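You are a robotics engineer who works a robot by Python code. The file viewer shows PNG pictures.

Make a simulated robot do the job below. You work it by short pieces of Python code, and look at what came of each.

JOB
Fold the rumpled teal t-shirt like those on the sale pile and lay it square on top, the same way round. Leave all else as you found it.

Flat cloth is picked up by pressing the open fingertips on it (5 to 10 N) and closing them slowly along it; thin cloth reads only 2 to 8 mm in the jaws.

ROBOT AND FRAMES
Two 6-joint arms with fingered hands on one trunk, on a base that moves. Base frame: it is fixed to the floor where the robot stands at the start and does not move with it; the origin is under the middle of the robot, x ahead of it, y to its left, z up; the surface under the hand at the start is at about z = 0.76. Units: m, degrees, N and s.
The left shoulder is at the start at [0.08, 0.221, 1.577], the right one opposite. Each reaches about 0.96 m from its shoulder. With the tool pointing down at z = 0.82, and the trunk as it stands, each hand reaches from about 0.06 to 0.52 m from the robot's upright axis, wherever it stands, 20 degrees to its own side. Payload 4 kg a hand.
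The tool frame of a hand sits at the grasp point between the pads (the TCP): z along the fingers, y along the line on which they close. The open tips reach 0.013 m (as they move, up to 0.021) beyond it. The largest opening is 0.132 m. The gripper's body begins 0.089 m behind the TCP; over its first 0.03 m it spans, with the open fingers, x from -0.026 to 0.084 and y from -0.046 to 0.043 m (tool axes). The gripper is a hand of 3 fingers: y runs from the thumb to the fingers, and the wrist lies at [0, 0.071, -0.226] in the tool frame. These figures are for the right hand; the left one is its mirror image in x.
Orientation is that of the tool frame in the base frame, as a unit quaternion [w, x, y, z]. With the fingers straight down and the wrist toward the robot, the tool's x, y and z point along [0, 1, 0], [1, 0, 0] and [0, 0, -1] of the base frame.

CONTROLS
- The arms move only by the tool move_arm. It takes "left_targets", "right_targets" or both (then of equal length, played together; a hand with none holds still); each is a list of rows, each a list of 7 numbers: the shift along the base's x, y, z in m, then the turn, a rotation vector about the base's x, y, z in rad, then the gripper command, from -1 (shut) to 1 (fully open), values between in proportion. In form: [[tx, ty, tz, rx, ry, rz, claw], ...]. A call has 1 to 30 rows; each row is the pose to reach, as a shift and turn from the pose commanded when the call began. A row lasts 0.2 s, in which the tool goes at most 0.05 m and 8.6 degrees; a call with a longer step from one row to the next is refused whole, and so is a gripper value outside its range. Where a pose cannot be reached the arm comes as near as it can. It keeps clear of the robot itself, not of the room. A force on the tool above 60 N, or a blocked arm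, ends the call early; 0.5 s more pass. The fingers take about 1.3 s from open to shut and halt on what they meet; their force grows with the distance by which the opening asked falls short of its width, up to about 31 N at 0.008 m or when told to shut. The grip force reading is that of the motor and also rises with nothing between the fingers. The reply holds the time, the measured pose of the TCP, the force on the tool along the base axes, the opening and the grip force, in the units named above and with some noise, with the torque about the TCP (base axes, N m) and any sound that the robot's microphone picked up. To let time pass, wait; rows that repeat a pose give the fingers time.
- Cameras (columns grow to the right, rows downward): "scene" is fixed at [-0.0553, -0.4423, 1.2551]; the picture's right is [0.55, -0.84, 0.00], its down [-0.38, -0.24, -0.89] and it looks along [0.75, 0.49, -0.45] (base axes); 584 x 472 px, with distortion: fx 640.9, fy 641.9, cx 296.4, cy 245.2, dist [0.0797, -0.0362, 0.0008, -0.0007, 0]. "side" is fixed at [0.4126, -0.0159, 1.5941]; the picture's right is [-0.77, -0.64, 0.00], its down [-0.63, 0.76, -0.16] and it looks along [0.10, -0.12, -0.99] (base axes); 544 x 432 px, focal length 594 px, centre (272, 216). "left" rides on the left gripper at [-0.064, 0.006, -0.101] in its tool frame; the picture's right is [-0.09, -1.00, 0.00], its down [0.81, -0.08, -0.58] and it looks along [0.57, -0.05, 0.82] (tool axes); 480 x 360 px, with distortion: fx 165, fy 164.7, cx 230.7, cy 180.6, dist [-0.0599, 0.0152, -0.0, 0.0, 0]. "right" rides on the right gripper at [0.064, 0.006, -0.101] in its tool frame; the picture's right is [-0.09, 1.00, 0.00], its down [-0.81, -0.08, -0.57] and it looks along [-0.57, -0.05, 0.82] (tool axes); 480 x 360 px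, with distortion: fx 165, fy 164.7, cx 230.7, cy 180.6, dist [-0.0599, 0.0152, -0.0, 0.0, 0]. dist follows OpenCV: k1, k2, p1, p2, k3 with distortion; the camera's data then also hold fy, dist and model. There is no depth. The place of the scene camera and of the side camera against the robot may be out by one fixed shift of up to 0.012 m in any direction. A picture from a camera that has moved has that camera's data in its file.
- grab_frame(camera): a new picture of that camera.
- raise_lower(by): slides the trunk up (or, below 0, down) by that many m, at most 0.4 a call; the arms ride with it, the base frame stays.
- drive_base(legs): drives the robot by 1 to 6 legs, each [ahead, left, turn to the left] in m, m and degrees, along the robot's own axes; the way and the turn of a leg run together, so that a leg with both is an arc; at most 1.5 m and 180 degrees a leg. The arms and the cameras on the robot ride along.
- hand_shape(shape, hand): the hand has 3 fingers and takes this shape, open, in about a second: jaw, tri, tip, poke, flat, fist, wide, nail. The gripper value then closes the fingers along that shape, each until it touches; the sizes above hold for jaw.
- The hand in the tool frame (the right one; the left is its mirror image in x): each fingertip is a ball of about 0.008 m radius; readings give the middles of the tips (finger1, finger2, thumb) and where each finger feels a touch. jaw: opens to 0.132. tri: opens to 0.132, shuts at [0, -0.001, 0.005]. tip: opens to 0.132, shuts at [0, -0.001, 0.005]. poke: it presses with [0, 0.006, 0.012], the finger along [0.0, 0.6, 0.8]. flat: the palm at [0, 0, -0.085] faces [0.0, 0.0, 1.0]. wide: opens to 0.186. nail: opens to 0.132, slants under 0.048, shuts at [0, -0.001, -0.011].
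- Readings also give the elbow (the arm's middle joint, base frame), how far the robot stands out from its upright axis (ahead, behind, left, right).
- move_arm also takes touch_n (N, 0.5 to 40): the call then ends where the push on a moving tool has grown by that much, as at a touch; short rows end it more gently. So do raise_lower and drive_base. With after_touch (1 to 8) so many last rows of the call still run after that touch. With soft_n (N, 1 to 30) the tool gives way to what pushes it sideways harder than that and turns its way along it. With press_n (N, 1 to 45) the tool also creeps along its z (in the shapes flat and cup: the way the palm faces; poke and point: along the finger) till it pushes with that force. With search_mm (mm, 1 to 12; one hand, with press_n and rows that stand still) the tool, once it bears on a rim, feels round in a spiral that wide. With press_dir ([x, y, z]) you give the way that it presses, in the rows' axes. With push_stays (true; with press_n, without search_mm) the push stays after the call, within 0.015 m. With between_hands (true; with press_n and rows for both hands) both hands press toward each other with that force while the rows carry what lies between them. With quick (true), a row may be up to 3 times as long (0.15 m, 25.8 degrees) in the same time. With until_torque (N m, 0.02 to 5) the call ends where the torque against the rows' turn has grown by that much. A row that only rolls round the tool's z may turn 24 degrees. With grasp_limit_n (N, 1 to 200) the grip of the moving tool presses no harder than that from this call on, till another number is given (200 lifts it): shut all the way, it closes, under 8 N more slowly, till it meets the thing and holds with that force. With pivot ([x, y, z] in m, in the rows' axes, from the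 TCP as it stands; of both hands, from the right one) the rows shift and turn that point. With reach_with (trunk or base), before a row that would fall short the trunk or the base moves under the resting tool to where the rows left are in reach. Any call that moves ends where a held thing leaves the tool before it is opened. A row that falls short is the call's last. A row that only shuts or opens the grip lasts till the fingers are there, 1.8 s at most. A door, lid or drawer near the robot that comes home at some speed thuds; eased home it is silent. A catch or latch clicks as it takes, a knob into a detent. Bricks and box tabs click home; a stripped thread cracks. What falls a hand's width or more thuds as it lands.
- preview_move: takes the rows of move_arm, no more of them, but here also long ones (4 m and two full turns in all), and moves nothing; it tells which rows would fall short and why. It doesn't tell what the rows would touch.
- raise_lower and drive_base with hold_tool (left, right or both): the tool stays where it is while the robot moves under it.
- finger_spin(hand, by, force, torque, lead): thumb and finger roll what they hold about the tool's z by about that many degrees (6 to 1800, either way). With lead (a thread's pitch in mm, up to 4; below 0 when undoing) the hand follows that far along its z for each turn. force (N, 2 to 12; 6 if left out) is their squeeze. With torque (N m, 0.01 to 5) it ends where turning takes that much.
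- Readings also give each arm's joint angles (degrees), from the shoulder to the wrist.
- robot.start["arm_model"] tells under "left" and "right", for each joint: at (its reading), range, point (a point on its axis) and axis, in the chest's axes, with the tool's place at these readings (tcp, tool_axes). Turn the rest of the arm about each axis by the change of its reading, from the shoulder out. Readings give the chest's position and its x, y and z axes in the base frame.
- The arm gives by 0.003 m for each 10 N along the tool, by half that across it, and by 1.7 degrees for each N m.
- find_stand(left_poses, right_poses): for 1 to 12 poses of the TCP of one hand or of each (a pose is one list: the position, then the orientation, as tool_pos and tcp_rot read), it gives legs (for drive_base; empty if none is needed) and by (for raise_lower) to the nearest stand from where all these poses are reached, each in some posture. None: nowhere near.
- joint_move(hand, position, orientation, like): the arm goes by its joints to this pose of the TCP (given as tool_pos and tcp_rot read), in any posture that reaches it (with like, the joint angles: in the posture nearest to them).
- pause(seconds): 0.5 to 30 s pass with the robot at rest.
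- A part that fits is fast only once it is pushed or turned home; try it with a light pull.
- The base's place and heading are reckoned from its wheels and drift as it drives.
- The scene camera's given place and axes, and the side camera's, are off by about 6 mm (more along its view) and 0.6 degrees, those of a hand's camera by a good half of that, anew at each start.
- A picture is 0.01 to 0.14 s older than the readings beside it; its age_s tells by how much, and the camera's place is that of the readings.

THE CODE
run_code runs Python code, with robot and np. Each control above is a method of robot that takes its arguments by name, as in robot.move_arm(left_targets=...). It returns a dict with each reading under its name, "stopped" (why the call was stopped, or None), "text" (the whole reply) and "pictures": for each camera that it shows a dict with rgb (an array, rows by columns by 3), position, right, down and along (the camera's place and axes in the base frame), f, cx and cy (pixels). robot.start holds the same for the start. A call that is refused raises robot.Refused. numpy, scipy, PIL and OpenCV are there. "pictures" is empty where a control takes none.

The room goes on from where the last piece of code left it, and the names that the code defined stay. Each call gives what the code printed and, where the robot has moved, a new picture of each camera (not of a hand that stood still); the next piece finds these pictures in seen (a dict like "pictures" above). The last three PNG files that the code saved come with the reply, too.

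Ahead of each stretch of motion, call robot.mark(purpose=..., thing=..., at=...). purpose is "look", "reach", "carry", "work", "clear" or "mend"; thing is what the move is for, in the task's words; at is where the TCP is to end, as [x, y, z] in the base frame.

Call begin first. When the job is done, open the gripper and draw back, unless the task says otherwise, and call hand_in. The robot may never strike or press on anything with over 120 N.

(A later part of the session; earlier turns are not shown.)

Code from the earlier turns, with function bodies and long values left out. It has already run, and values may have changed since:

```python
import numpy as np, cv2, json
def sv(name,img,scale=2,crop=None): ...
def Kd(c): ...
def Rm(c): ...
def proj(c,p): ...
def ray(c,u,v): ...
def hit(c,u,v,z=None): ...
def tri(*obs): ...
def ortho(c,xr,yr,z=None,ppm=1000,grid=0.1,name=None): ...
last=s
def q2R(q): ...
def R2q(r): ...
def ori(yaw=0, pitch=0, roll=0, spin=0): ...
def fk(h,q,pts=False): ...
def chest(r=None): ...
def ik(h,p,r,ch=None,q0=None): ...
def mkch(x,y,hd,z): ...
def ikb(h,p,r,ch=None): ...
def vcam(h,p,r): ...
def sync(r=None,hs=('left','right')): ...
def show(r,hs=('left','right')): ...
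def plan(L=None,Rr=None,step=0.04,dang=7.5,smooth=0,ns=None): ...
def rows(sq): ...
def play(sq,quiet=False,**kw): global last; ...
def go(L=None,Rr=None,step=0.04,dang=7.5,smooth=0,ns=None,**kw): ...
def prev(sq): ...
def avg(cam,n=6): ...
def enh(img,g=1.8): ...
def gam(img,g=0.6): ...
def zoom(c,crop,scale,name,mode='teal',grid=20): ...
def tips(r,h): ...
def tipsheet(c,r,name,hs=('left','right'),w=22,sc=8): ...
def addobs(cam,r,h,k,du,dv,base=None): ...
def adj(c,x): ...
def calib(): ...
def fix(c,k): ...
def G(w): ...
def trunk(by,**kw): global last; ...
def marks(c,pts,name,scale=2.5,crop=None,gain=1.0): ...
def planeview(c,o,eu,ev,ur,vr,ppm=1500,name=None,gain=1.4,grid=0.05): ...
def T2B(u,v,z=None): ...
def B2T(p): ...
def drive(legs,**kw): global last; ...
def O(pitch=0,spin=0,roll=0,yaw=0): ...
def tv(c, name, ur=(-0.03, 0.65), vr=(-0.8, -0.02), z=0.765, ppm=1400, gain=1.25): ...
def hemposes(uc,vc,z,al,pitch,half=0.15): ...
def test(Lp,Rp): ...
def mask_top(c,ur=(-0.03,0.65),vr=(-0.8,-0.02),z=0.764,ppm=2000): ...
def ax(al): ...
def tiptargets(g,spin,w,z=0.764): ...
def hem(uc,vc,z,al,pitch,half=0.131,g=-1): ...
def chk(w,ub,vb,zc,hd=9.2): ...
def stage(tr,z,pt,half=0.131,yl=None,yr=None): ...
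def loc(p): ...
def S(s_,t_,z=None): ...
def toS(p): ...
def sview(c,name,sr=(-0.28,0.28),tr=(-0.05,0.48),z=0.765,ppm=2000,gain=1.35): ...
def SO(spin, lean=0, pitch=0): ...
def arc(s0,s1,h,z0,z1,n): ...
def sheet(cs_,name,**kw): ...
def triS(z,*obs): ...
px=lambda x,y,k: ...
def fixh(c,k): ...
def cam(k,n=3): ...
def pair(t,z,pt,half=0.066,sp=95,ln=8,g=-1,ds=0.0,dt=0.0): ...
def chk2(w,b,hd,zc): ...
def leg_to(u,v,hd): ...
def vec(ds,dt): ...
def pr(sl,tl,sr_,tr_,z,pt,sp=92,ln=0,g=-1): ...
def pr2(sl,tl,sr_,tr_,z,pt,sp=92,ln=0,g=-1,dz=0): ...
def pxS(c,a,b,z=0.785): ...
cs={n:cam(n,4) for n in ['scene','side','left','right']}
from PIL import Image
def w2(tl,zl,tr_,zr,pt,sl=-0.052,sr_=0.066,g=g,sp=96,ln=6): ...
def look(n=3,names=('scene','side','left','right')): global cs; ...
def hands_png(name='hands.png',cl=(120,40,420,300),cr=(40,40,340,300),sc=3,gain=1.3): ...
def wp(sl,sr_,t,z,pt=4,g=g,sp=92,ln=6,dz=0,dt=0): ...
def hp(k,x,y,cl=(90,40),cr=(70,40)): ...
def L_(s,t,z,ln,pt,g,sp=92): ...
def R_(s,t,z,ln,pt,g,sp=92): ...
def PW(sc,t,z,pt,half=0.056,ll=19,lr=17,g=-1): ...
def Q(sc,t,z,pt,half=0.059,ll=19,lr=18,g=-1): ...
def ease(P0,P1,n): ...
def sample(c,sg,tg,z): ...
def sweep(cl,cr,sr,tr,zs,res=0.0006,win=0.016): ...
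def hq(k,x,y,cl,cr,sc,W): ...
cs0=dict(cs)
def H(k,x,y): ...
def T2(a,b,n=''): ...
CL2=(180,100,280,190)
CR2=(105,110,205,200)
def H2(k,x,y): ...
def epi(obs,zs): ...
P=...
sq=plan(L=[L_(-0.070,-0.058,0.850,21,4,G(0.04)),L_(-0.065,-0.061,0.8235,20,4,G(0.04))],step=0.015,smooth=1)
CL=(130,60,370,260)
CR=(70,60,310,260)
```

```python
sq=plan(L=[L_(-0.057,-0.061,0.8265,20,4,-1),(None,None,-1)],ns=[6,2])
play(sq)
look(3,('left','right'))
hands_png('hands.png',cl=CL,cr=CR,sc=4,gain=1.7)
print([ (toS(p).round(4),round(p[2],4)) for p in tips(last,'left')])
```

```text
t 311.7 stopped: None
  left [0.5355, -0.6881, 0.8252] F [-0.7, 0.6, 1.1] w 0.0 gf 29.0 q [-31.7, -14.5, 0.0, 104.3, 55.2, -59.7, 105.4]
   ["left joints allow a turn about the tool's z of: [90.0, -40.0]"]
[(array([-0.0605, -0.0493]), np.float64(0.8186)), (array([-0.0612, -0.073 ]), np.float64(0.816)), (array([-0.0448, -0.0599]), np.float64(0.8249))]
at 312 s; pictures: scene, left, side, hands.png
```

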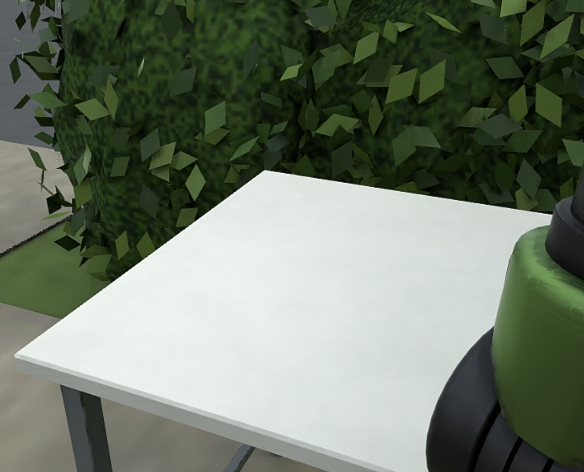

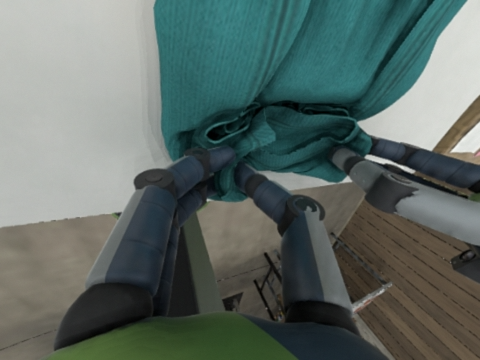

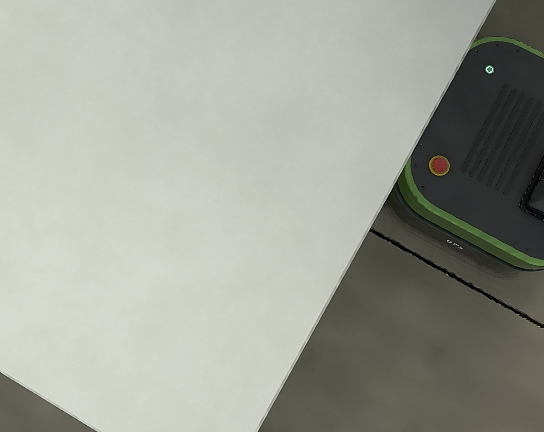

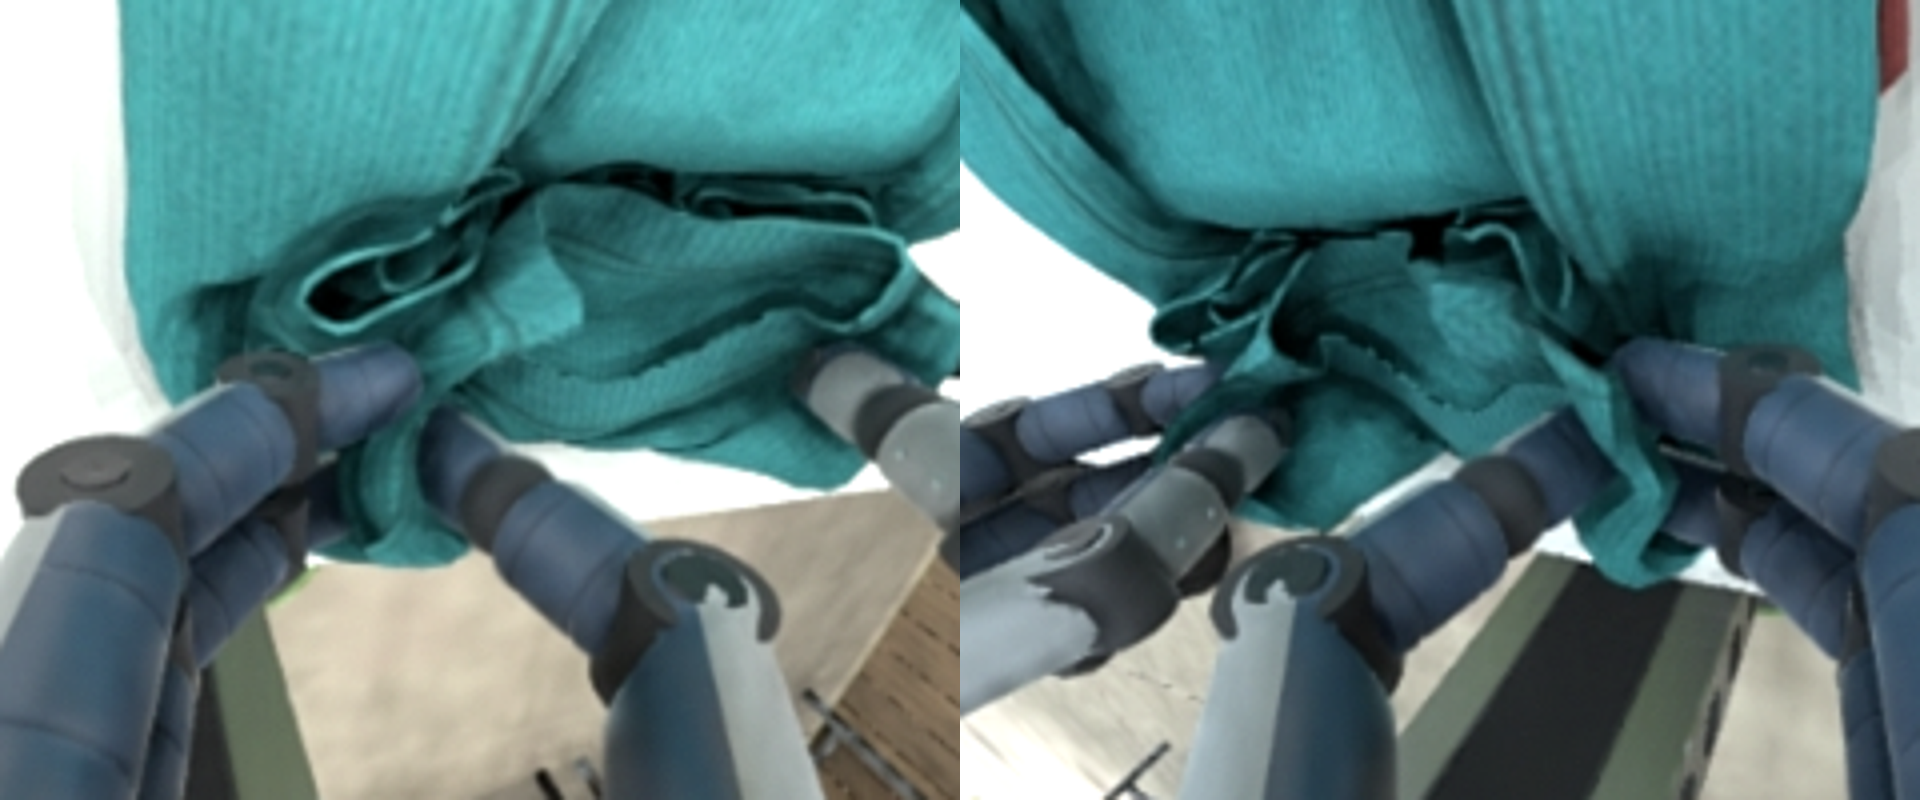

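```python
print(last['text'])
CL2=(180,110,280,210); CR2=(100,110,200,210)
hands_png('hands.png',cl=CL2,cr=CR2,sc=9,gain=2.0)
```

```text
time: 311.7
left_tool_pos: [0.5355, -0.6881, 0.8252]
left_tcp_rot: [0.047, -0.105, 0.978, -0.172]
left_force: [-0.7, 0.6, 1.1]
left_mean force: [-0.16, -0.13, 0.06]
left_moment: [0.0, -0.01, -0.04]
left_grip_width: 0.0
left_finger_force: 29.0
left_shape: jaw
left_fingertips: [[-0.0116, 0.0054, 0.0057], [0.0122, 0.0073, 0.0064], [-0.0008, -0.0113, 0.0046]]
left_joint angles: [-31.7, -14.5, 0.0, 104.3, 55.2, -59.7, 105.4]
left_elbow: [0.1717, -0.4271, 1.0509]
right_tool_pos: [0.5692, -0.7979, 0.8284]
right_tcp_rot: [-0.194, 0.977, 0.083, 0.011]
right_force: [-0.2, -0.8, -0.4]
right_mean force: [0.26, -0.29, -0.26]
right_moment: [-0.01, -0.02, 0.0]
right_grip_width: 0.0084
right_finger_force: 31.2
right_shape: jaw
right_fingertips: [[0.0118, 0.0074, 0.0026], [-0.0125, 0.0088, 0.003], [-0.0003, -0.0065, 0.0007]]
right_joint angles: [24.6, -15.1, 0.0, 104.6, 60.4, -108.3, 75.8]
right_elbow: [0.2494, -0.8645, 1.0523]
left joints allow a turn about the tool's z of: [90.0, -40.0]
trunk travel left (down, up): [-0.675, 0.165]
robot x, y, heading: [0.1899, -0.6816, 11.1]
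stands out: [0.432, 0.29, 0.319, 0.396]
chest position: [0.1915, -0.6806, 1.4231]
chest axes: [[0.9818, 0.1901, -0.0009], [-0.1901, 0.9818, 0.0003], [0.001, -0.0001, 1.0]]
at 312 s; pictures: hands.png
```

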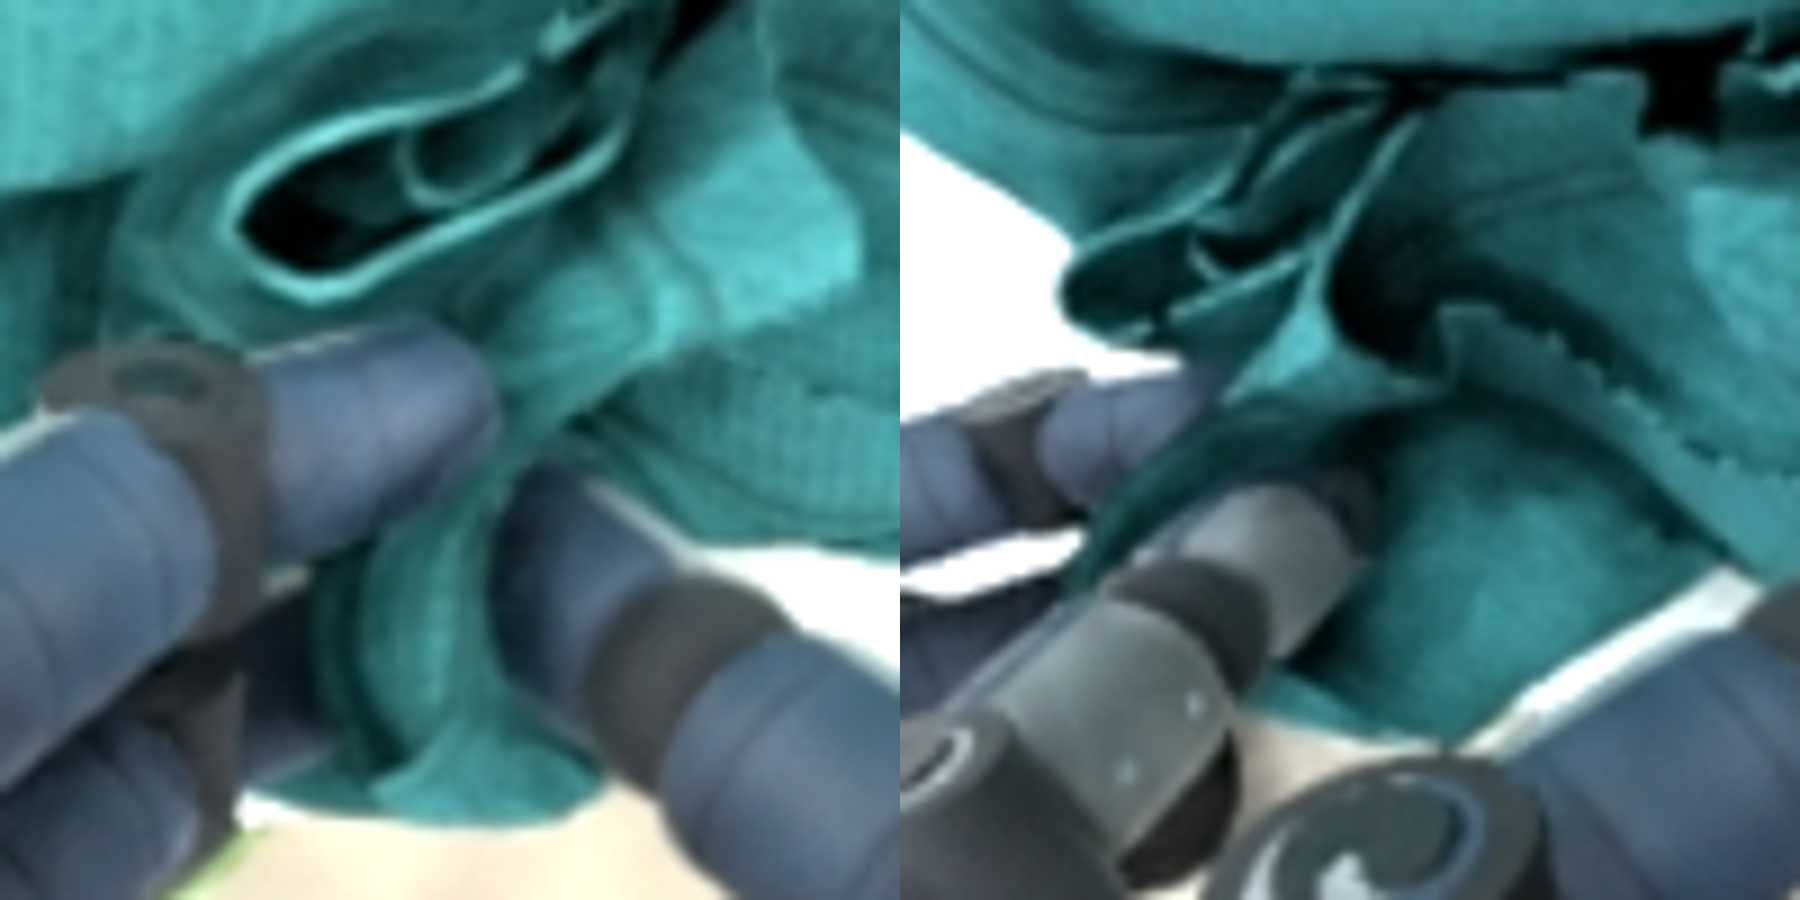

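```python
r=robot.pause(seconds=0.6); last=r
print(r['left_grip_width'],r['left_finger_force'],r['left_fingertips'],r['right_grip_width'])
print([k for k in r if 'touch' in k or 'feel' in k])
```

```text
0.0 31.0 [[-0.0115, 0.004, 0.0052], [0.0114, 0.0053, 0.0061], [0.0008, -0.0069, 0.0037]] 0.0084
[]
at 313 s; pictures: scene, side
```

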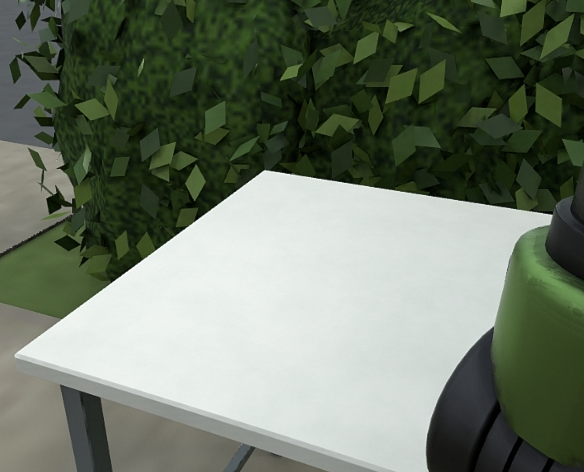

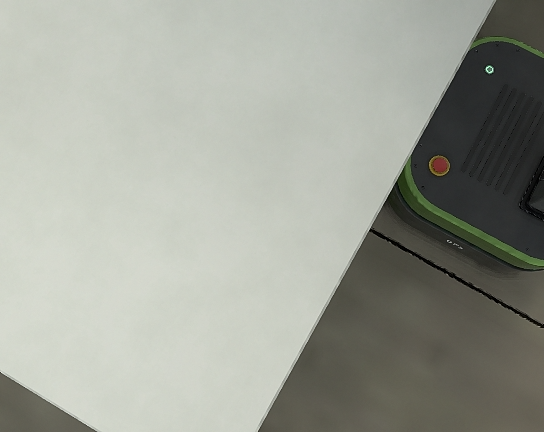

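```python
look(4,('left','right'))
hands_png('hands.png',cl=CL2,cr=CR2,sc=9,gain=2.0)
csA=dict(cs)
```

```text
at 313 s; pictures: hands.png
```

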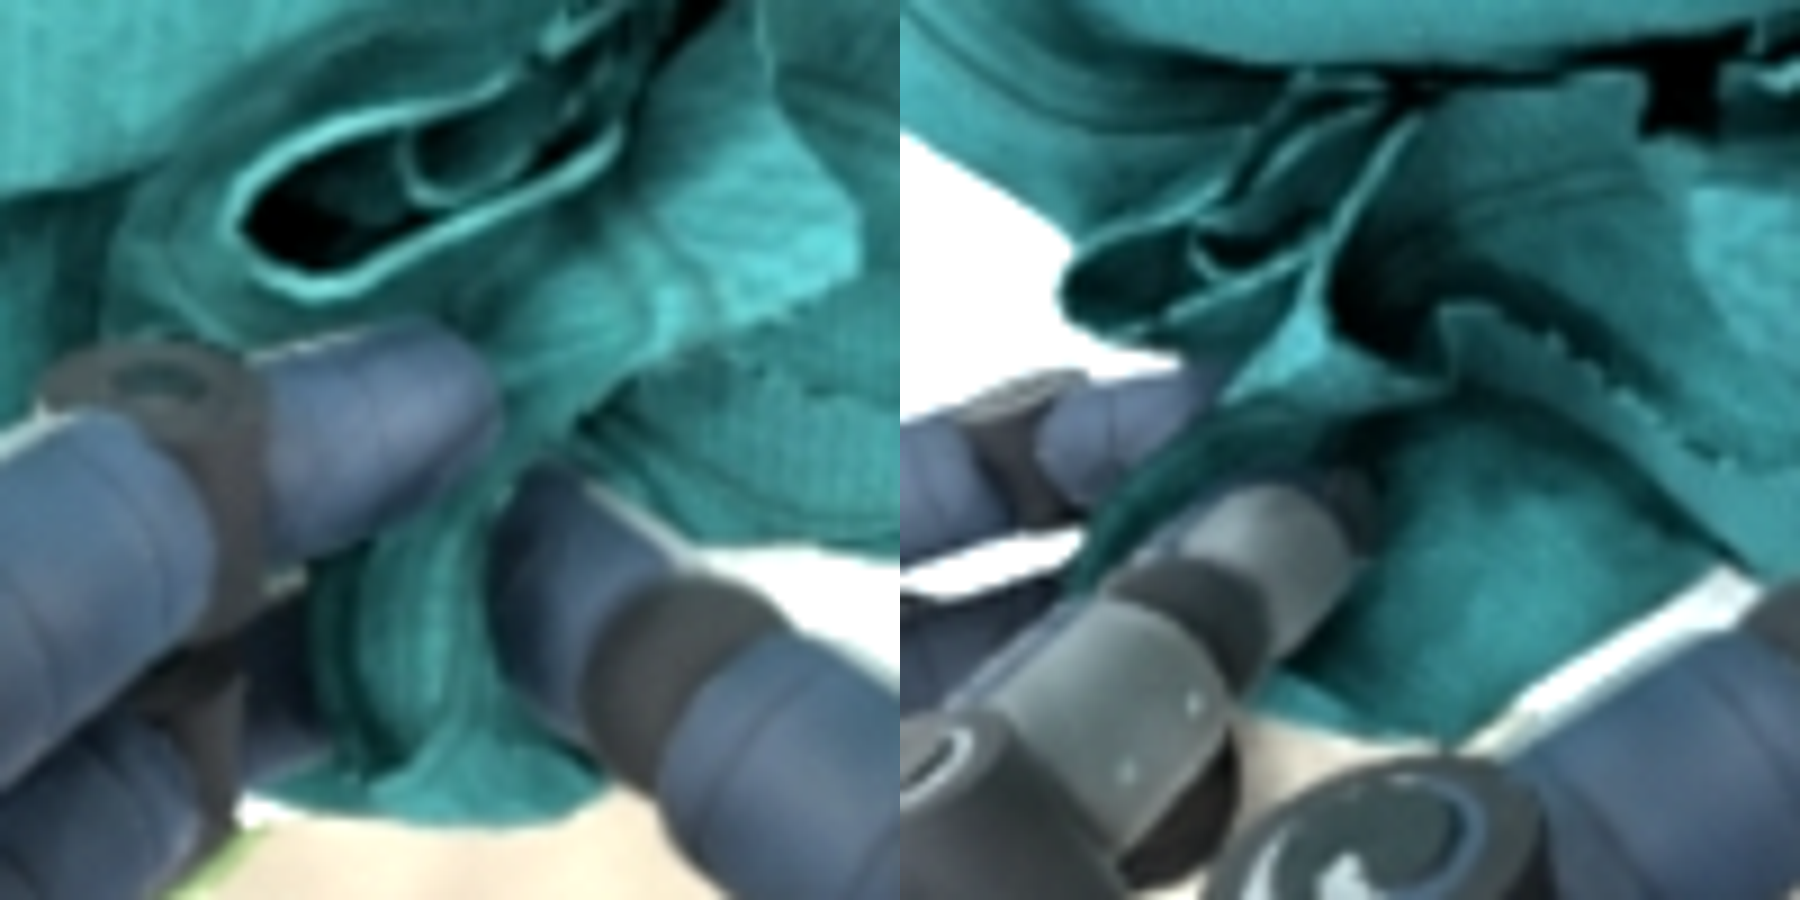

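```python
robot.mark(purpose="work",thing="fold the top half of the teal t-shirt over onto the pile",at=list(map(float,S(0,0.178,0.855))))
sq=plan(L=[L_(-0.058,-0.054,0.862,20,7,-1)],Rr=[R_(0.057,-0.048,0.864,21,7,-1)],step=0.012)
prev(sq)
play(sq)
look(3,('left','right'))
hands_png('hands.png',cl=CL,cr=CR,sc=4,gain=1.7)
```

```text
4 rows; every row is in reach
left fingertips at the last pose, as now bent (base frame): [[0.555, -0.681, 0.855], [0.532, -0.684, 0.851], [0.545, -0.693, 0.858]]
right fingertips at the last pose, as now bent (base frame): [[0.583, -0.802, 0.86], [0.56, -0.806, 0.857], [0.569, -0.791, 0.866]]
t 314.1 stopped: None
  left [0.5432, -0.6837, 0.8588] F [0.0, 0.5, 0.4] w 0.0 gf 31.3 q [-31.5, -15.3, 0.0, 110.6, 52.4, -61.7, 107.8]
  right [0.5695, -0.7979, 0.8652] F [-0.7, -0.3, -0.6] w 0.0084 gf 30.5 q [25.1, -17.1, 0.0, 112.6, 61.7, -110.1, 78.3]
   ["left joints allow a turn about the tool's z of: [80.0, -40.0]", "right joints allow a turn about the tool's z of: [30.0, -10.0]"]
at 314 s; pictures: scene, right, left, side, hands.png
```

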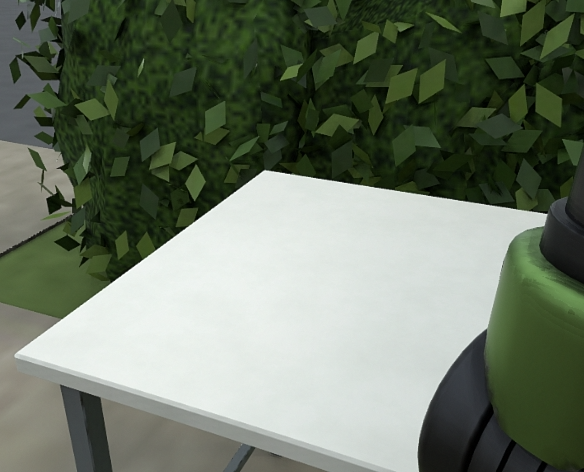

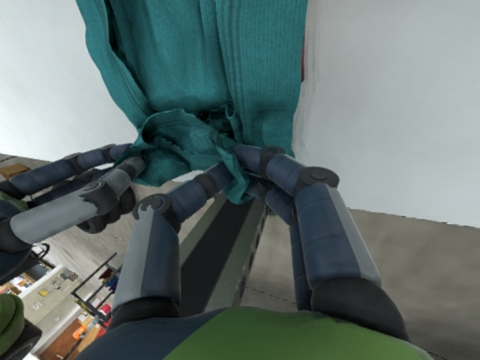

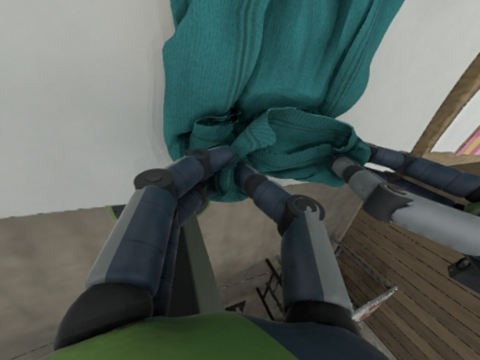

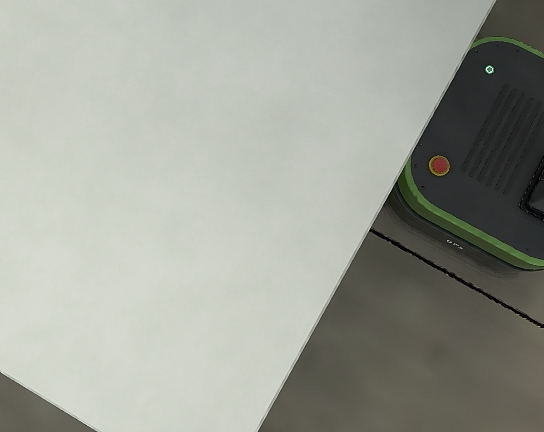

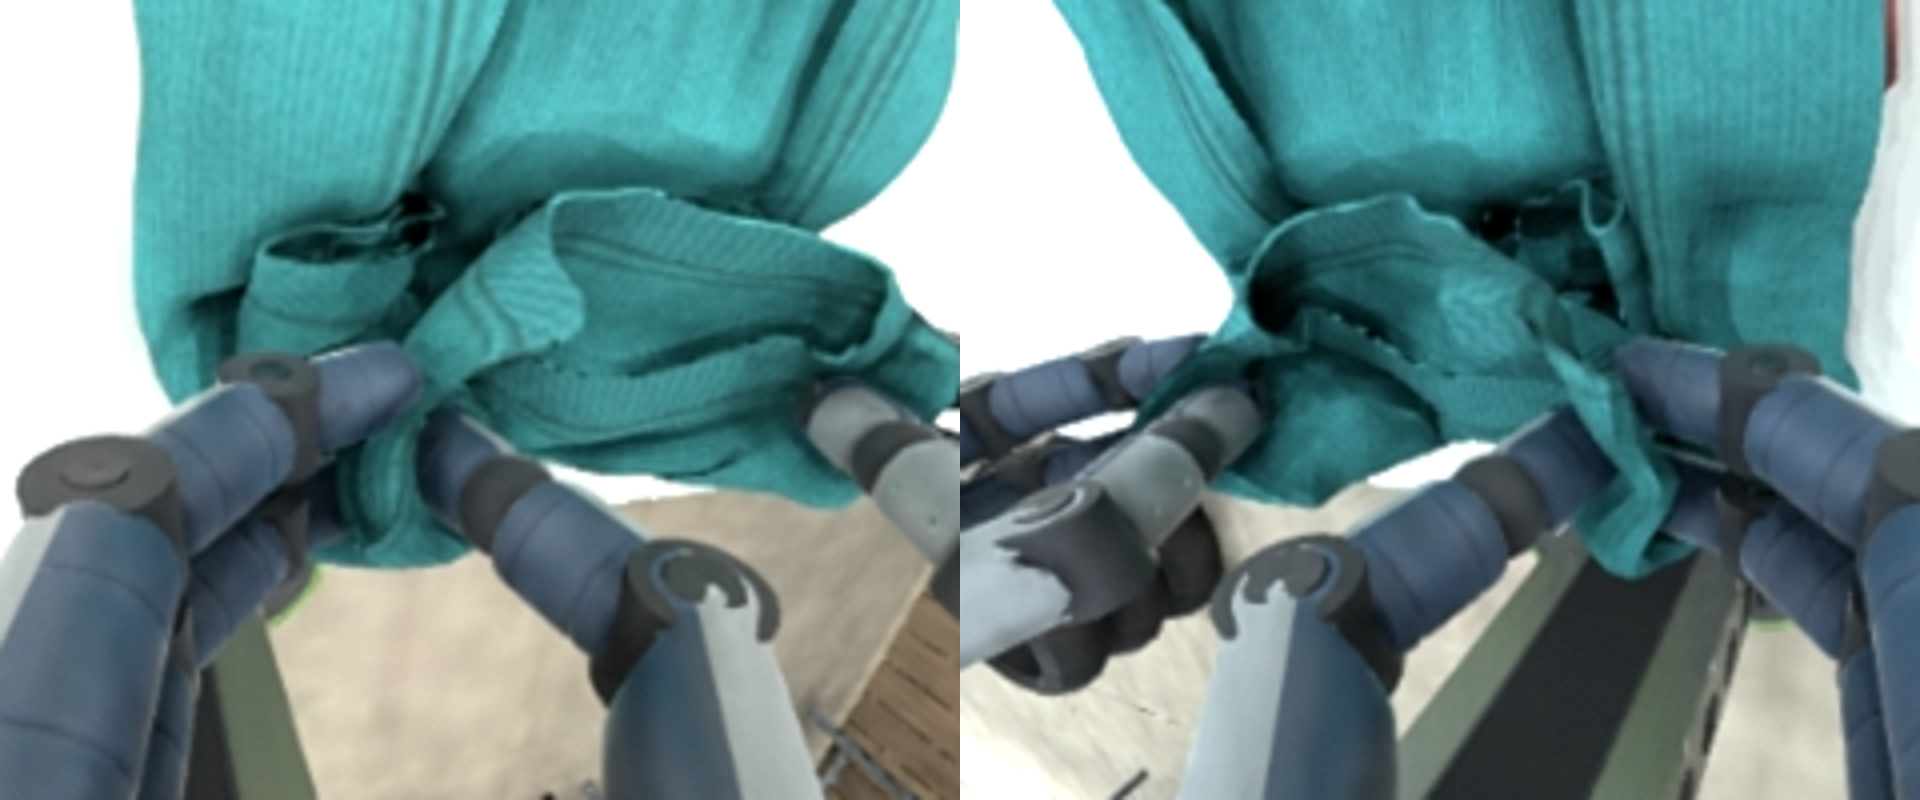

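```python
W=[Q(0,-0.035,0.905,12,half=0.058),Q(0,0.0,0.955,20,half=0.058),Q(0,0.04,0.98,26,half=0.058)]
sq=plan([w[0] for w in W],[w[1] for w in W],step=0.018,smooth=2)
prev(sq)
```

```text
10 rows; every row is in reach
left fingertips at the last pose, as now bent (base frame): [[0.648, -0.663, 0.976], [0.628, -0.666, 0.964], [0.638, -0.676, 0.975]]
right fingertips at the last pose, as now bent (base frame): [[0.67, -0.786, 0.982], [0.649, -0.79, 0.972], [0.655, -0.776, 0.983]]
at 314 s; pictures: scene, side
```

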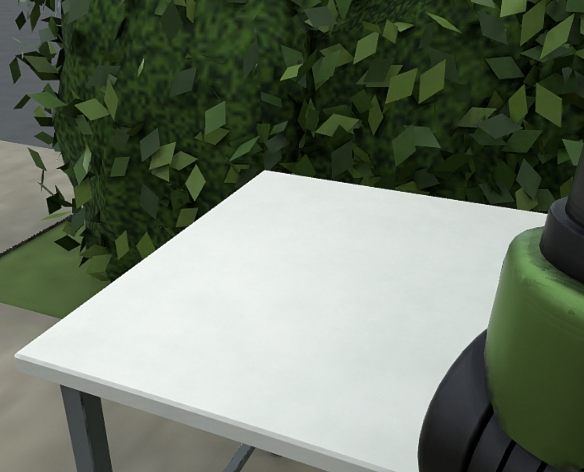

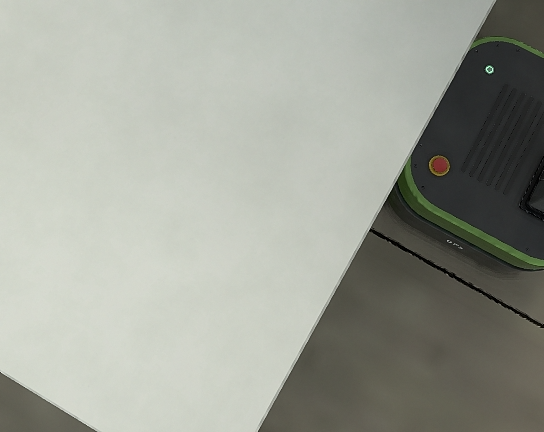

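```python
play(sq)
look(3,('left','right'))
CL=(110,20,370,260); CR=(70,20,330,260)
hands_png('hands.png',cl=CL,cr=CR,sc=3,gain=1.6)
```

```text
t 316.8 stopped: None
  left [0.6357, -0.667, 0.9766] F [0.2, -0.6, -1.0] w 0.0 gf 31.5 q [-29.2, -8.3, 0.0, 121.6, 43.6, -66.4, 106.0]
  right [0.6557, -0.7845, 0.982] F [0.0, 1.0, -0.9] w 0.0083 gf 31.1 q [21.4, -11.5, 0.0, 125.8, 65.9, -105.1, 80.9]
   ["left joints allow a turn about the tool's z of: [70.0, -40.0]", "right joints allow a turn about the tool's z of: [50.0, -10.0]"]
at 318 s; pictures: scene, right, left, side, hands.png
```

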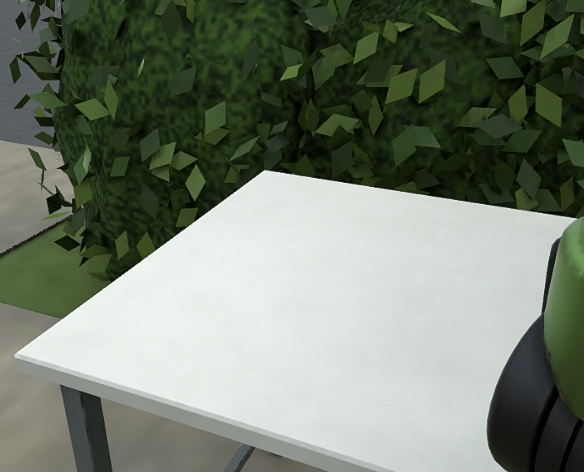

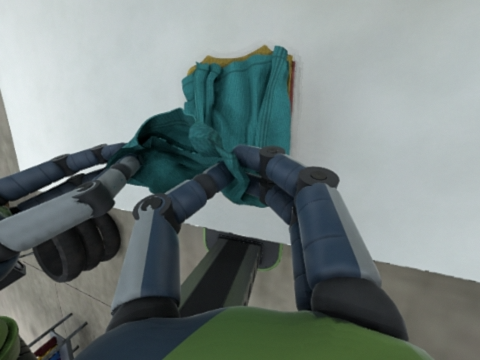

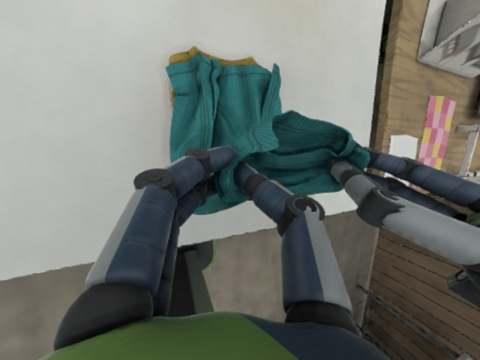

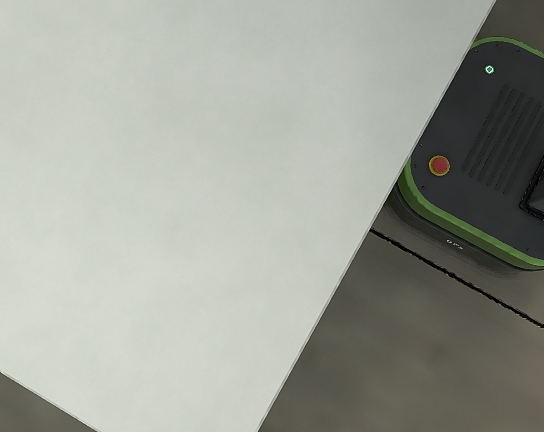

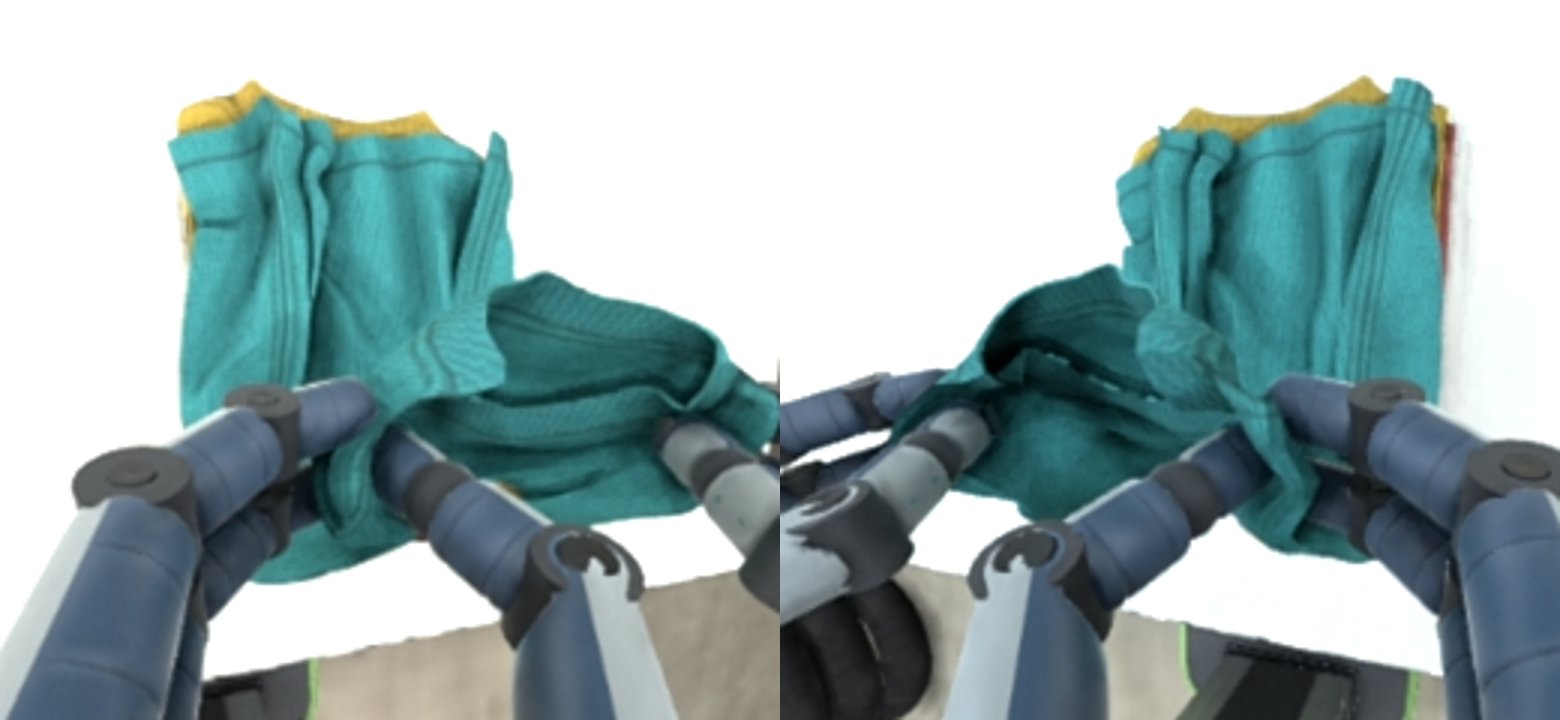

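```python
sheet([cs['left'],cs['right']],'top.png',sr=(-0.16,0.16),tr=(-0.10,0.26),z=0.83,ppm=2500,gain=1.5)
```

```text
at 318 s; pictures: top.png
```

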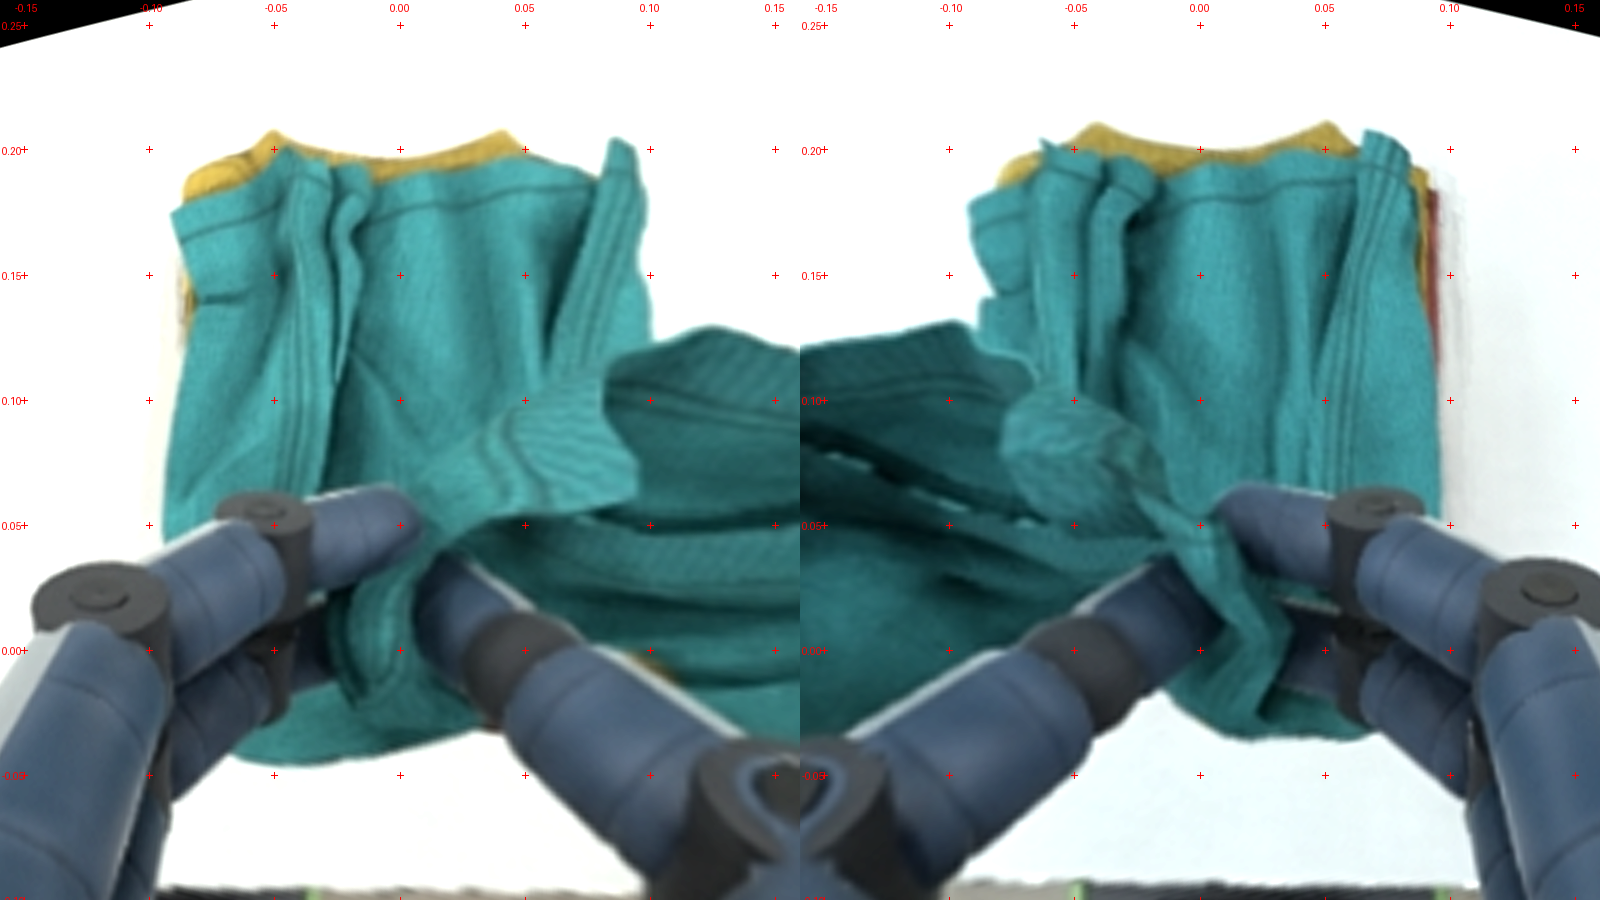

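```python
W=[Q(0,0.085,0.97,28,half=0.059),Q(0,0.13,0.935,22,half=0.06),Q(0,0.158,0.895,14,half=0.061)]
sq=plan([w[0] for w in W],[w[1] for w in W],step=0.016,smooth=2)
prev(sq)
play(sq)
look(3,('left','right'))
hands_png('hands.png',cl=CL,cr=CR,sc=3,gain=1.6)
sheet([cs['left'],cs['right']],'top.png',sr=(-0.16,0.16),tr=(-0.10,0.26),z=0.83,ppm=2500,gain=1.5)
```

```text
11 rows; every row is in reach
left fingertips at the last pose, as now bent (base frame): [[0.764, -0.638, 0.888], [0.741, -0.642, 0.881], [0.753, -0.651, 0.89]]
right fingertips at the last pose, as now bent (base frame): [[0.787, -0.767, 0.894], [0.764, -0.772, 0.889], [0.772, -0.757, 0.898]]
t 320.2 stopped: None
  left [0.7506, -0.6434, 0.8899] F [0.9, -0.8, 0.1] w 0.0 gf 30.2 q [-19.3, 10.9, 0.0, 87.7, 54.2, -70.0, 97.2]
  right [0.7743, -0.7627, 0.8954] F [0.8, -0.3, 0.7] w 0.0083 gf 31.4 q [14.4, 9.0, 0.0, 91.6, 60.5, -99.0, 81.4]
   ["left joints allow a turn about the tool's z of: [90.0, -60.0]", "right joints allow a turn about the tool's z of: [80.0, -30.0]"]
at 320 s; pictures: scene, right, left, side, hands.png, top.png
```

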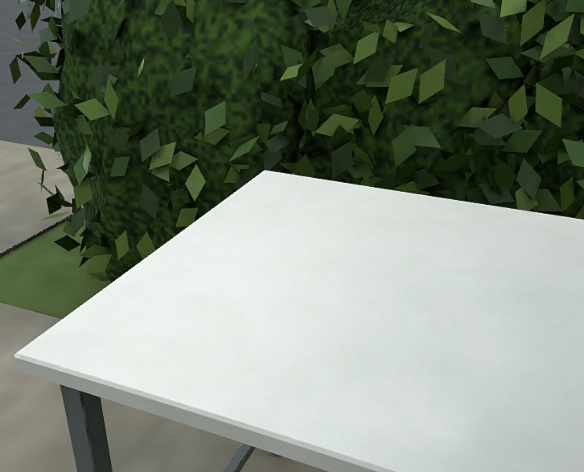

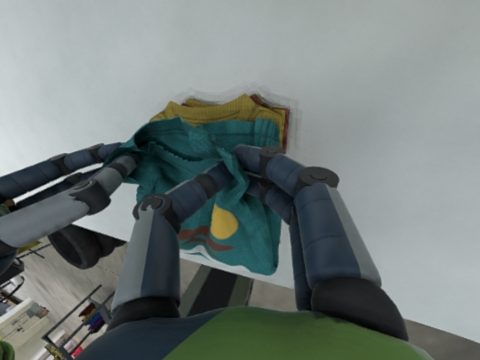

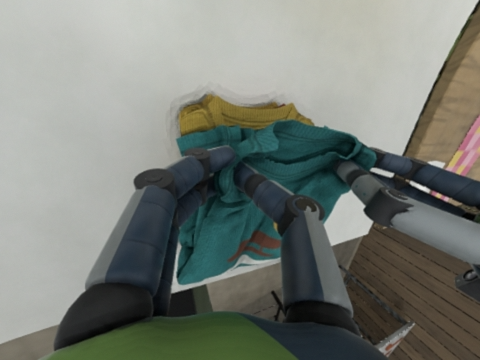

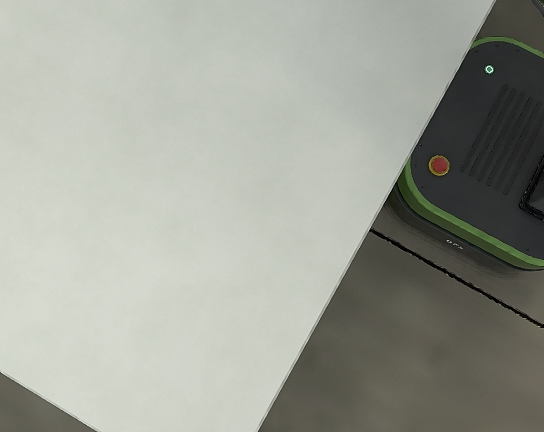

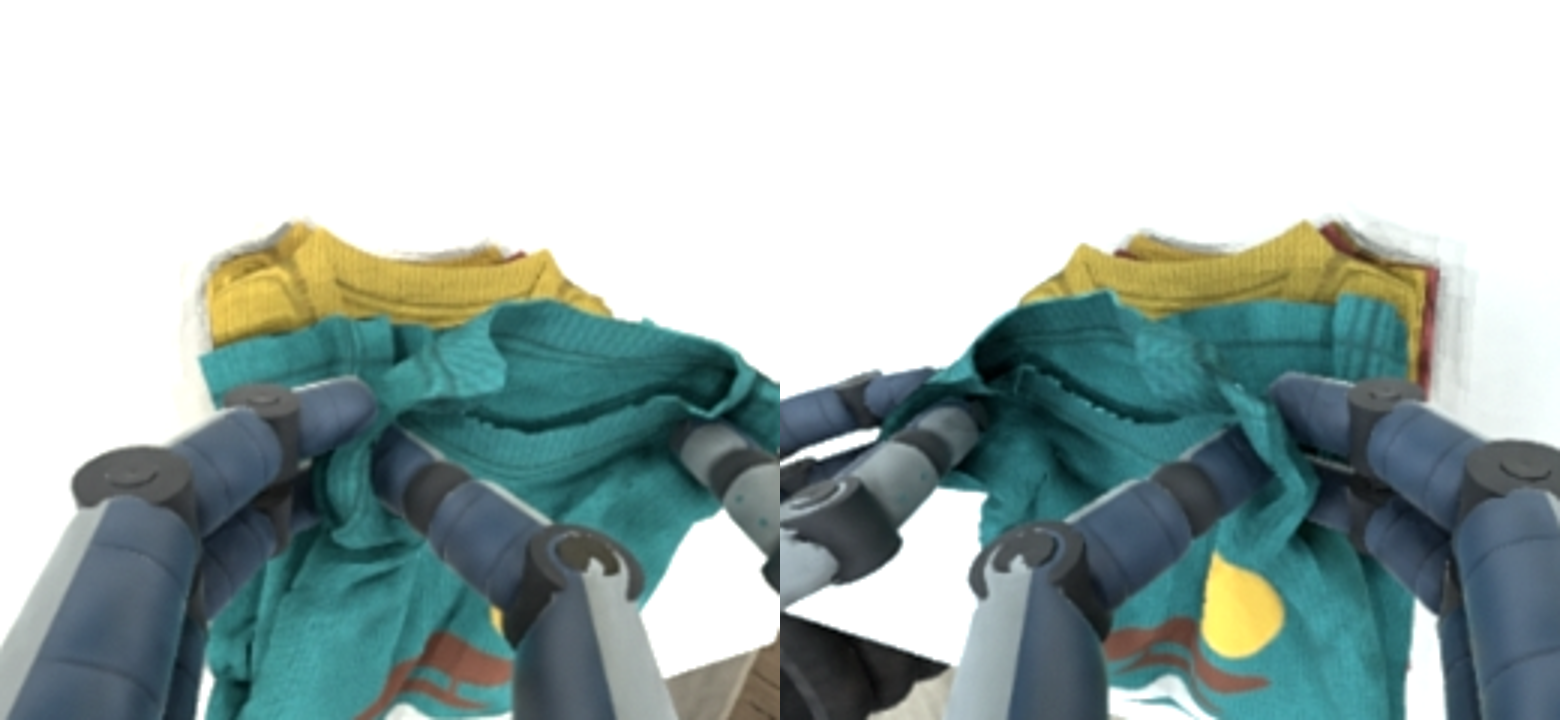

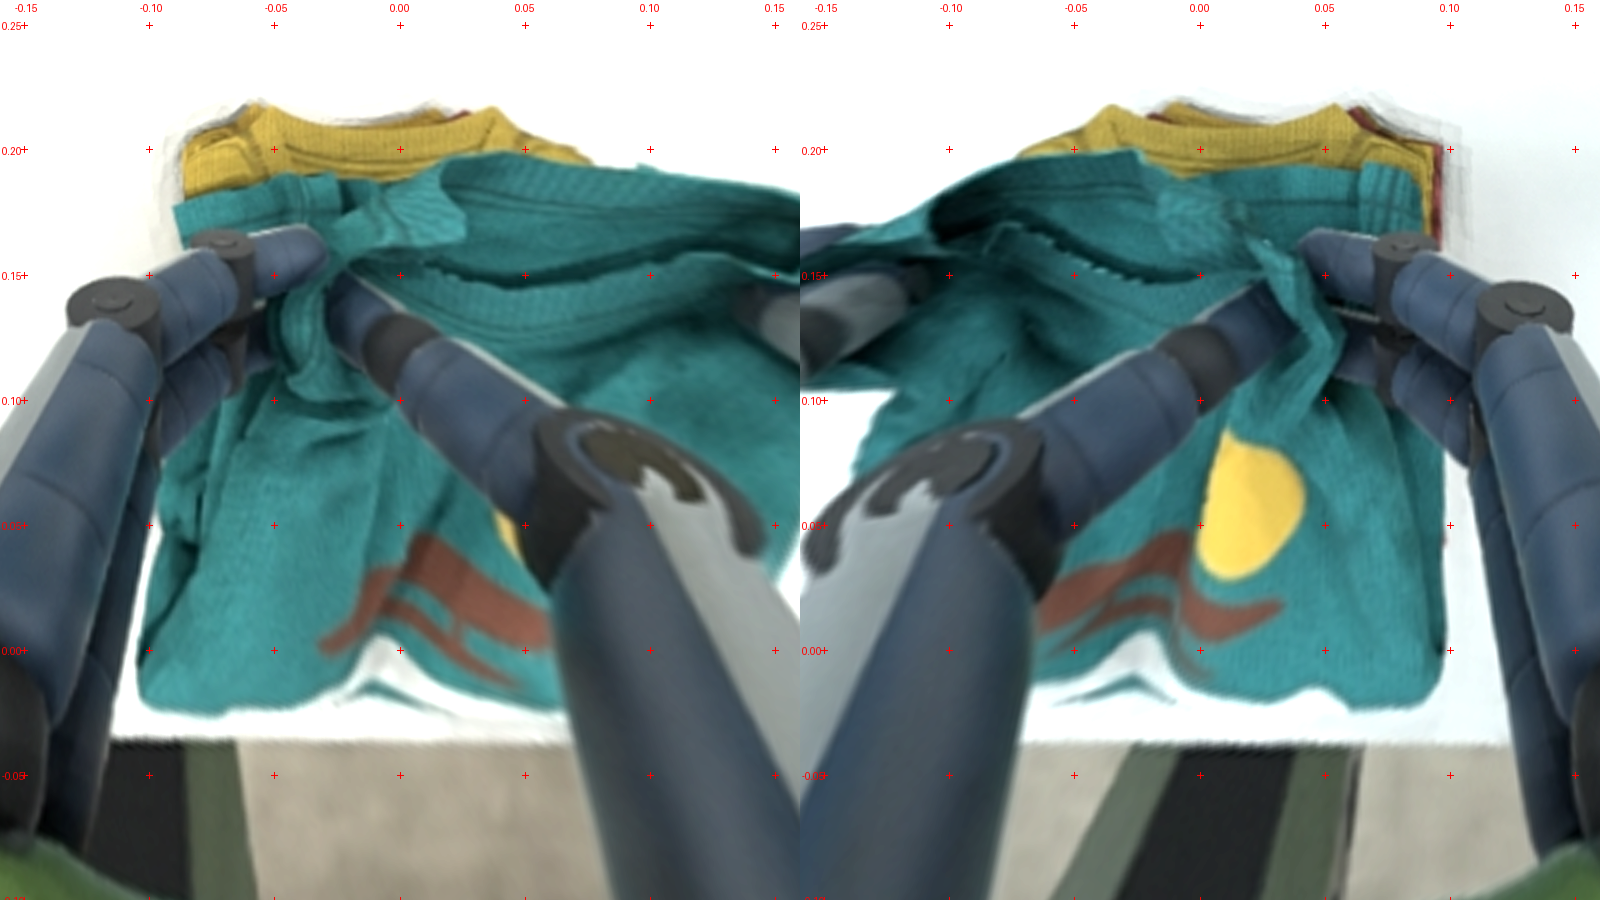

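```python
CL2=(190,90,390,200); CR2=(90,90,290,200)
hands_png('hands.png',cl=CL2,cr=CR2,sc=4,gain=1.8)
im=np.array(Image.open('hands.png')); 
A=[]
for k,c in (('left',CL2),('right',CR2)):
    a=np.clip(cs[k]['rgb'][c[1]:c[3],c[0]:c[2]]*1.8,0,255).astype(np.uint8)
    A.append(np.array(Image.fromarray(a).resize((a.shape[1]*7,a.shape[0]*7),Image.BICUBIC)))
Image.fromarray(np.vstack(A)).save('hands.png')
```

```text
at 320 s; pictures: hands.png
```

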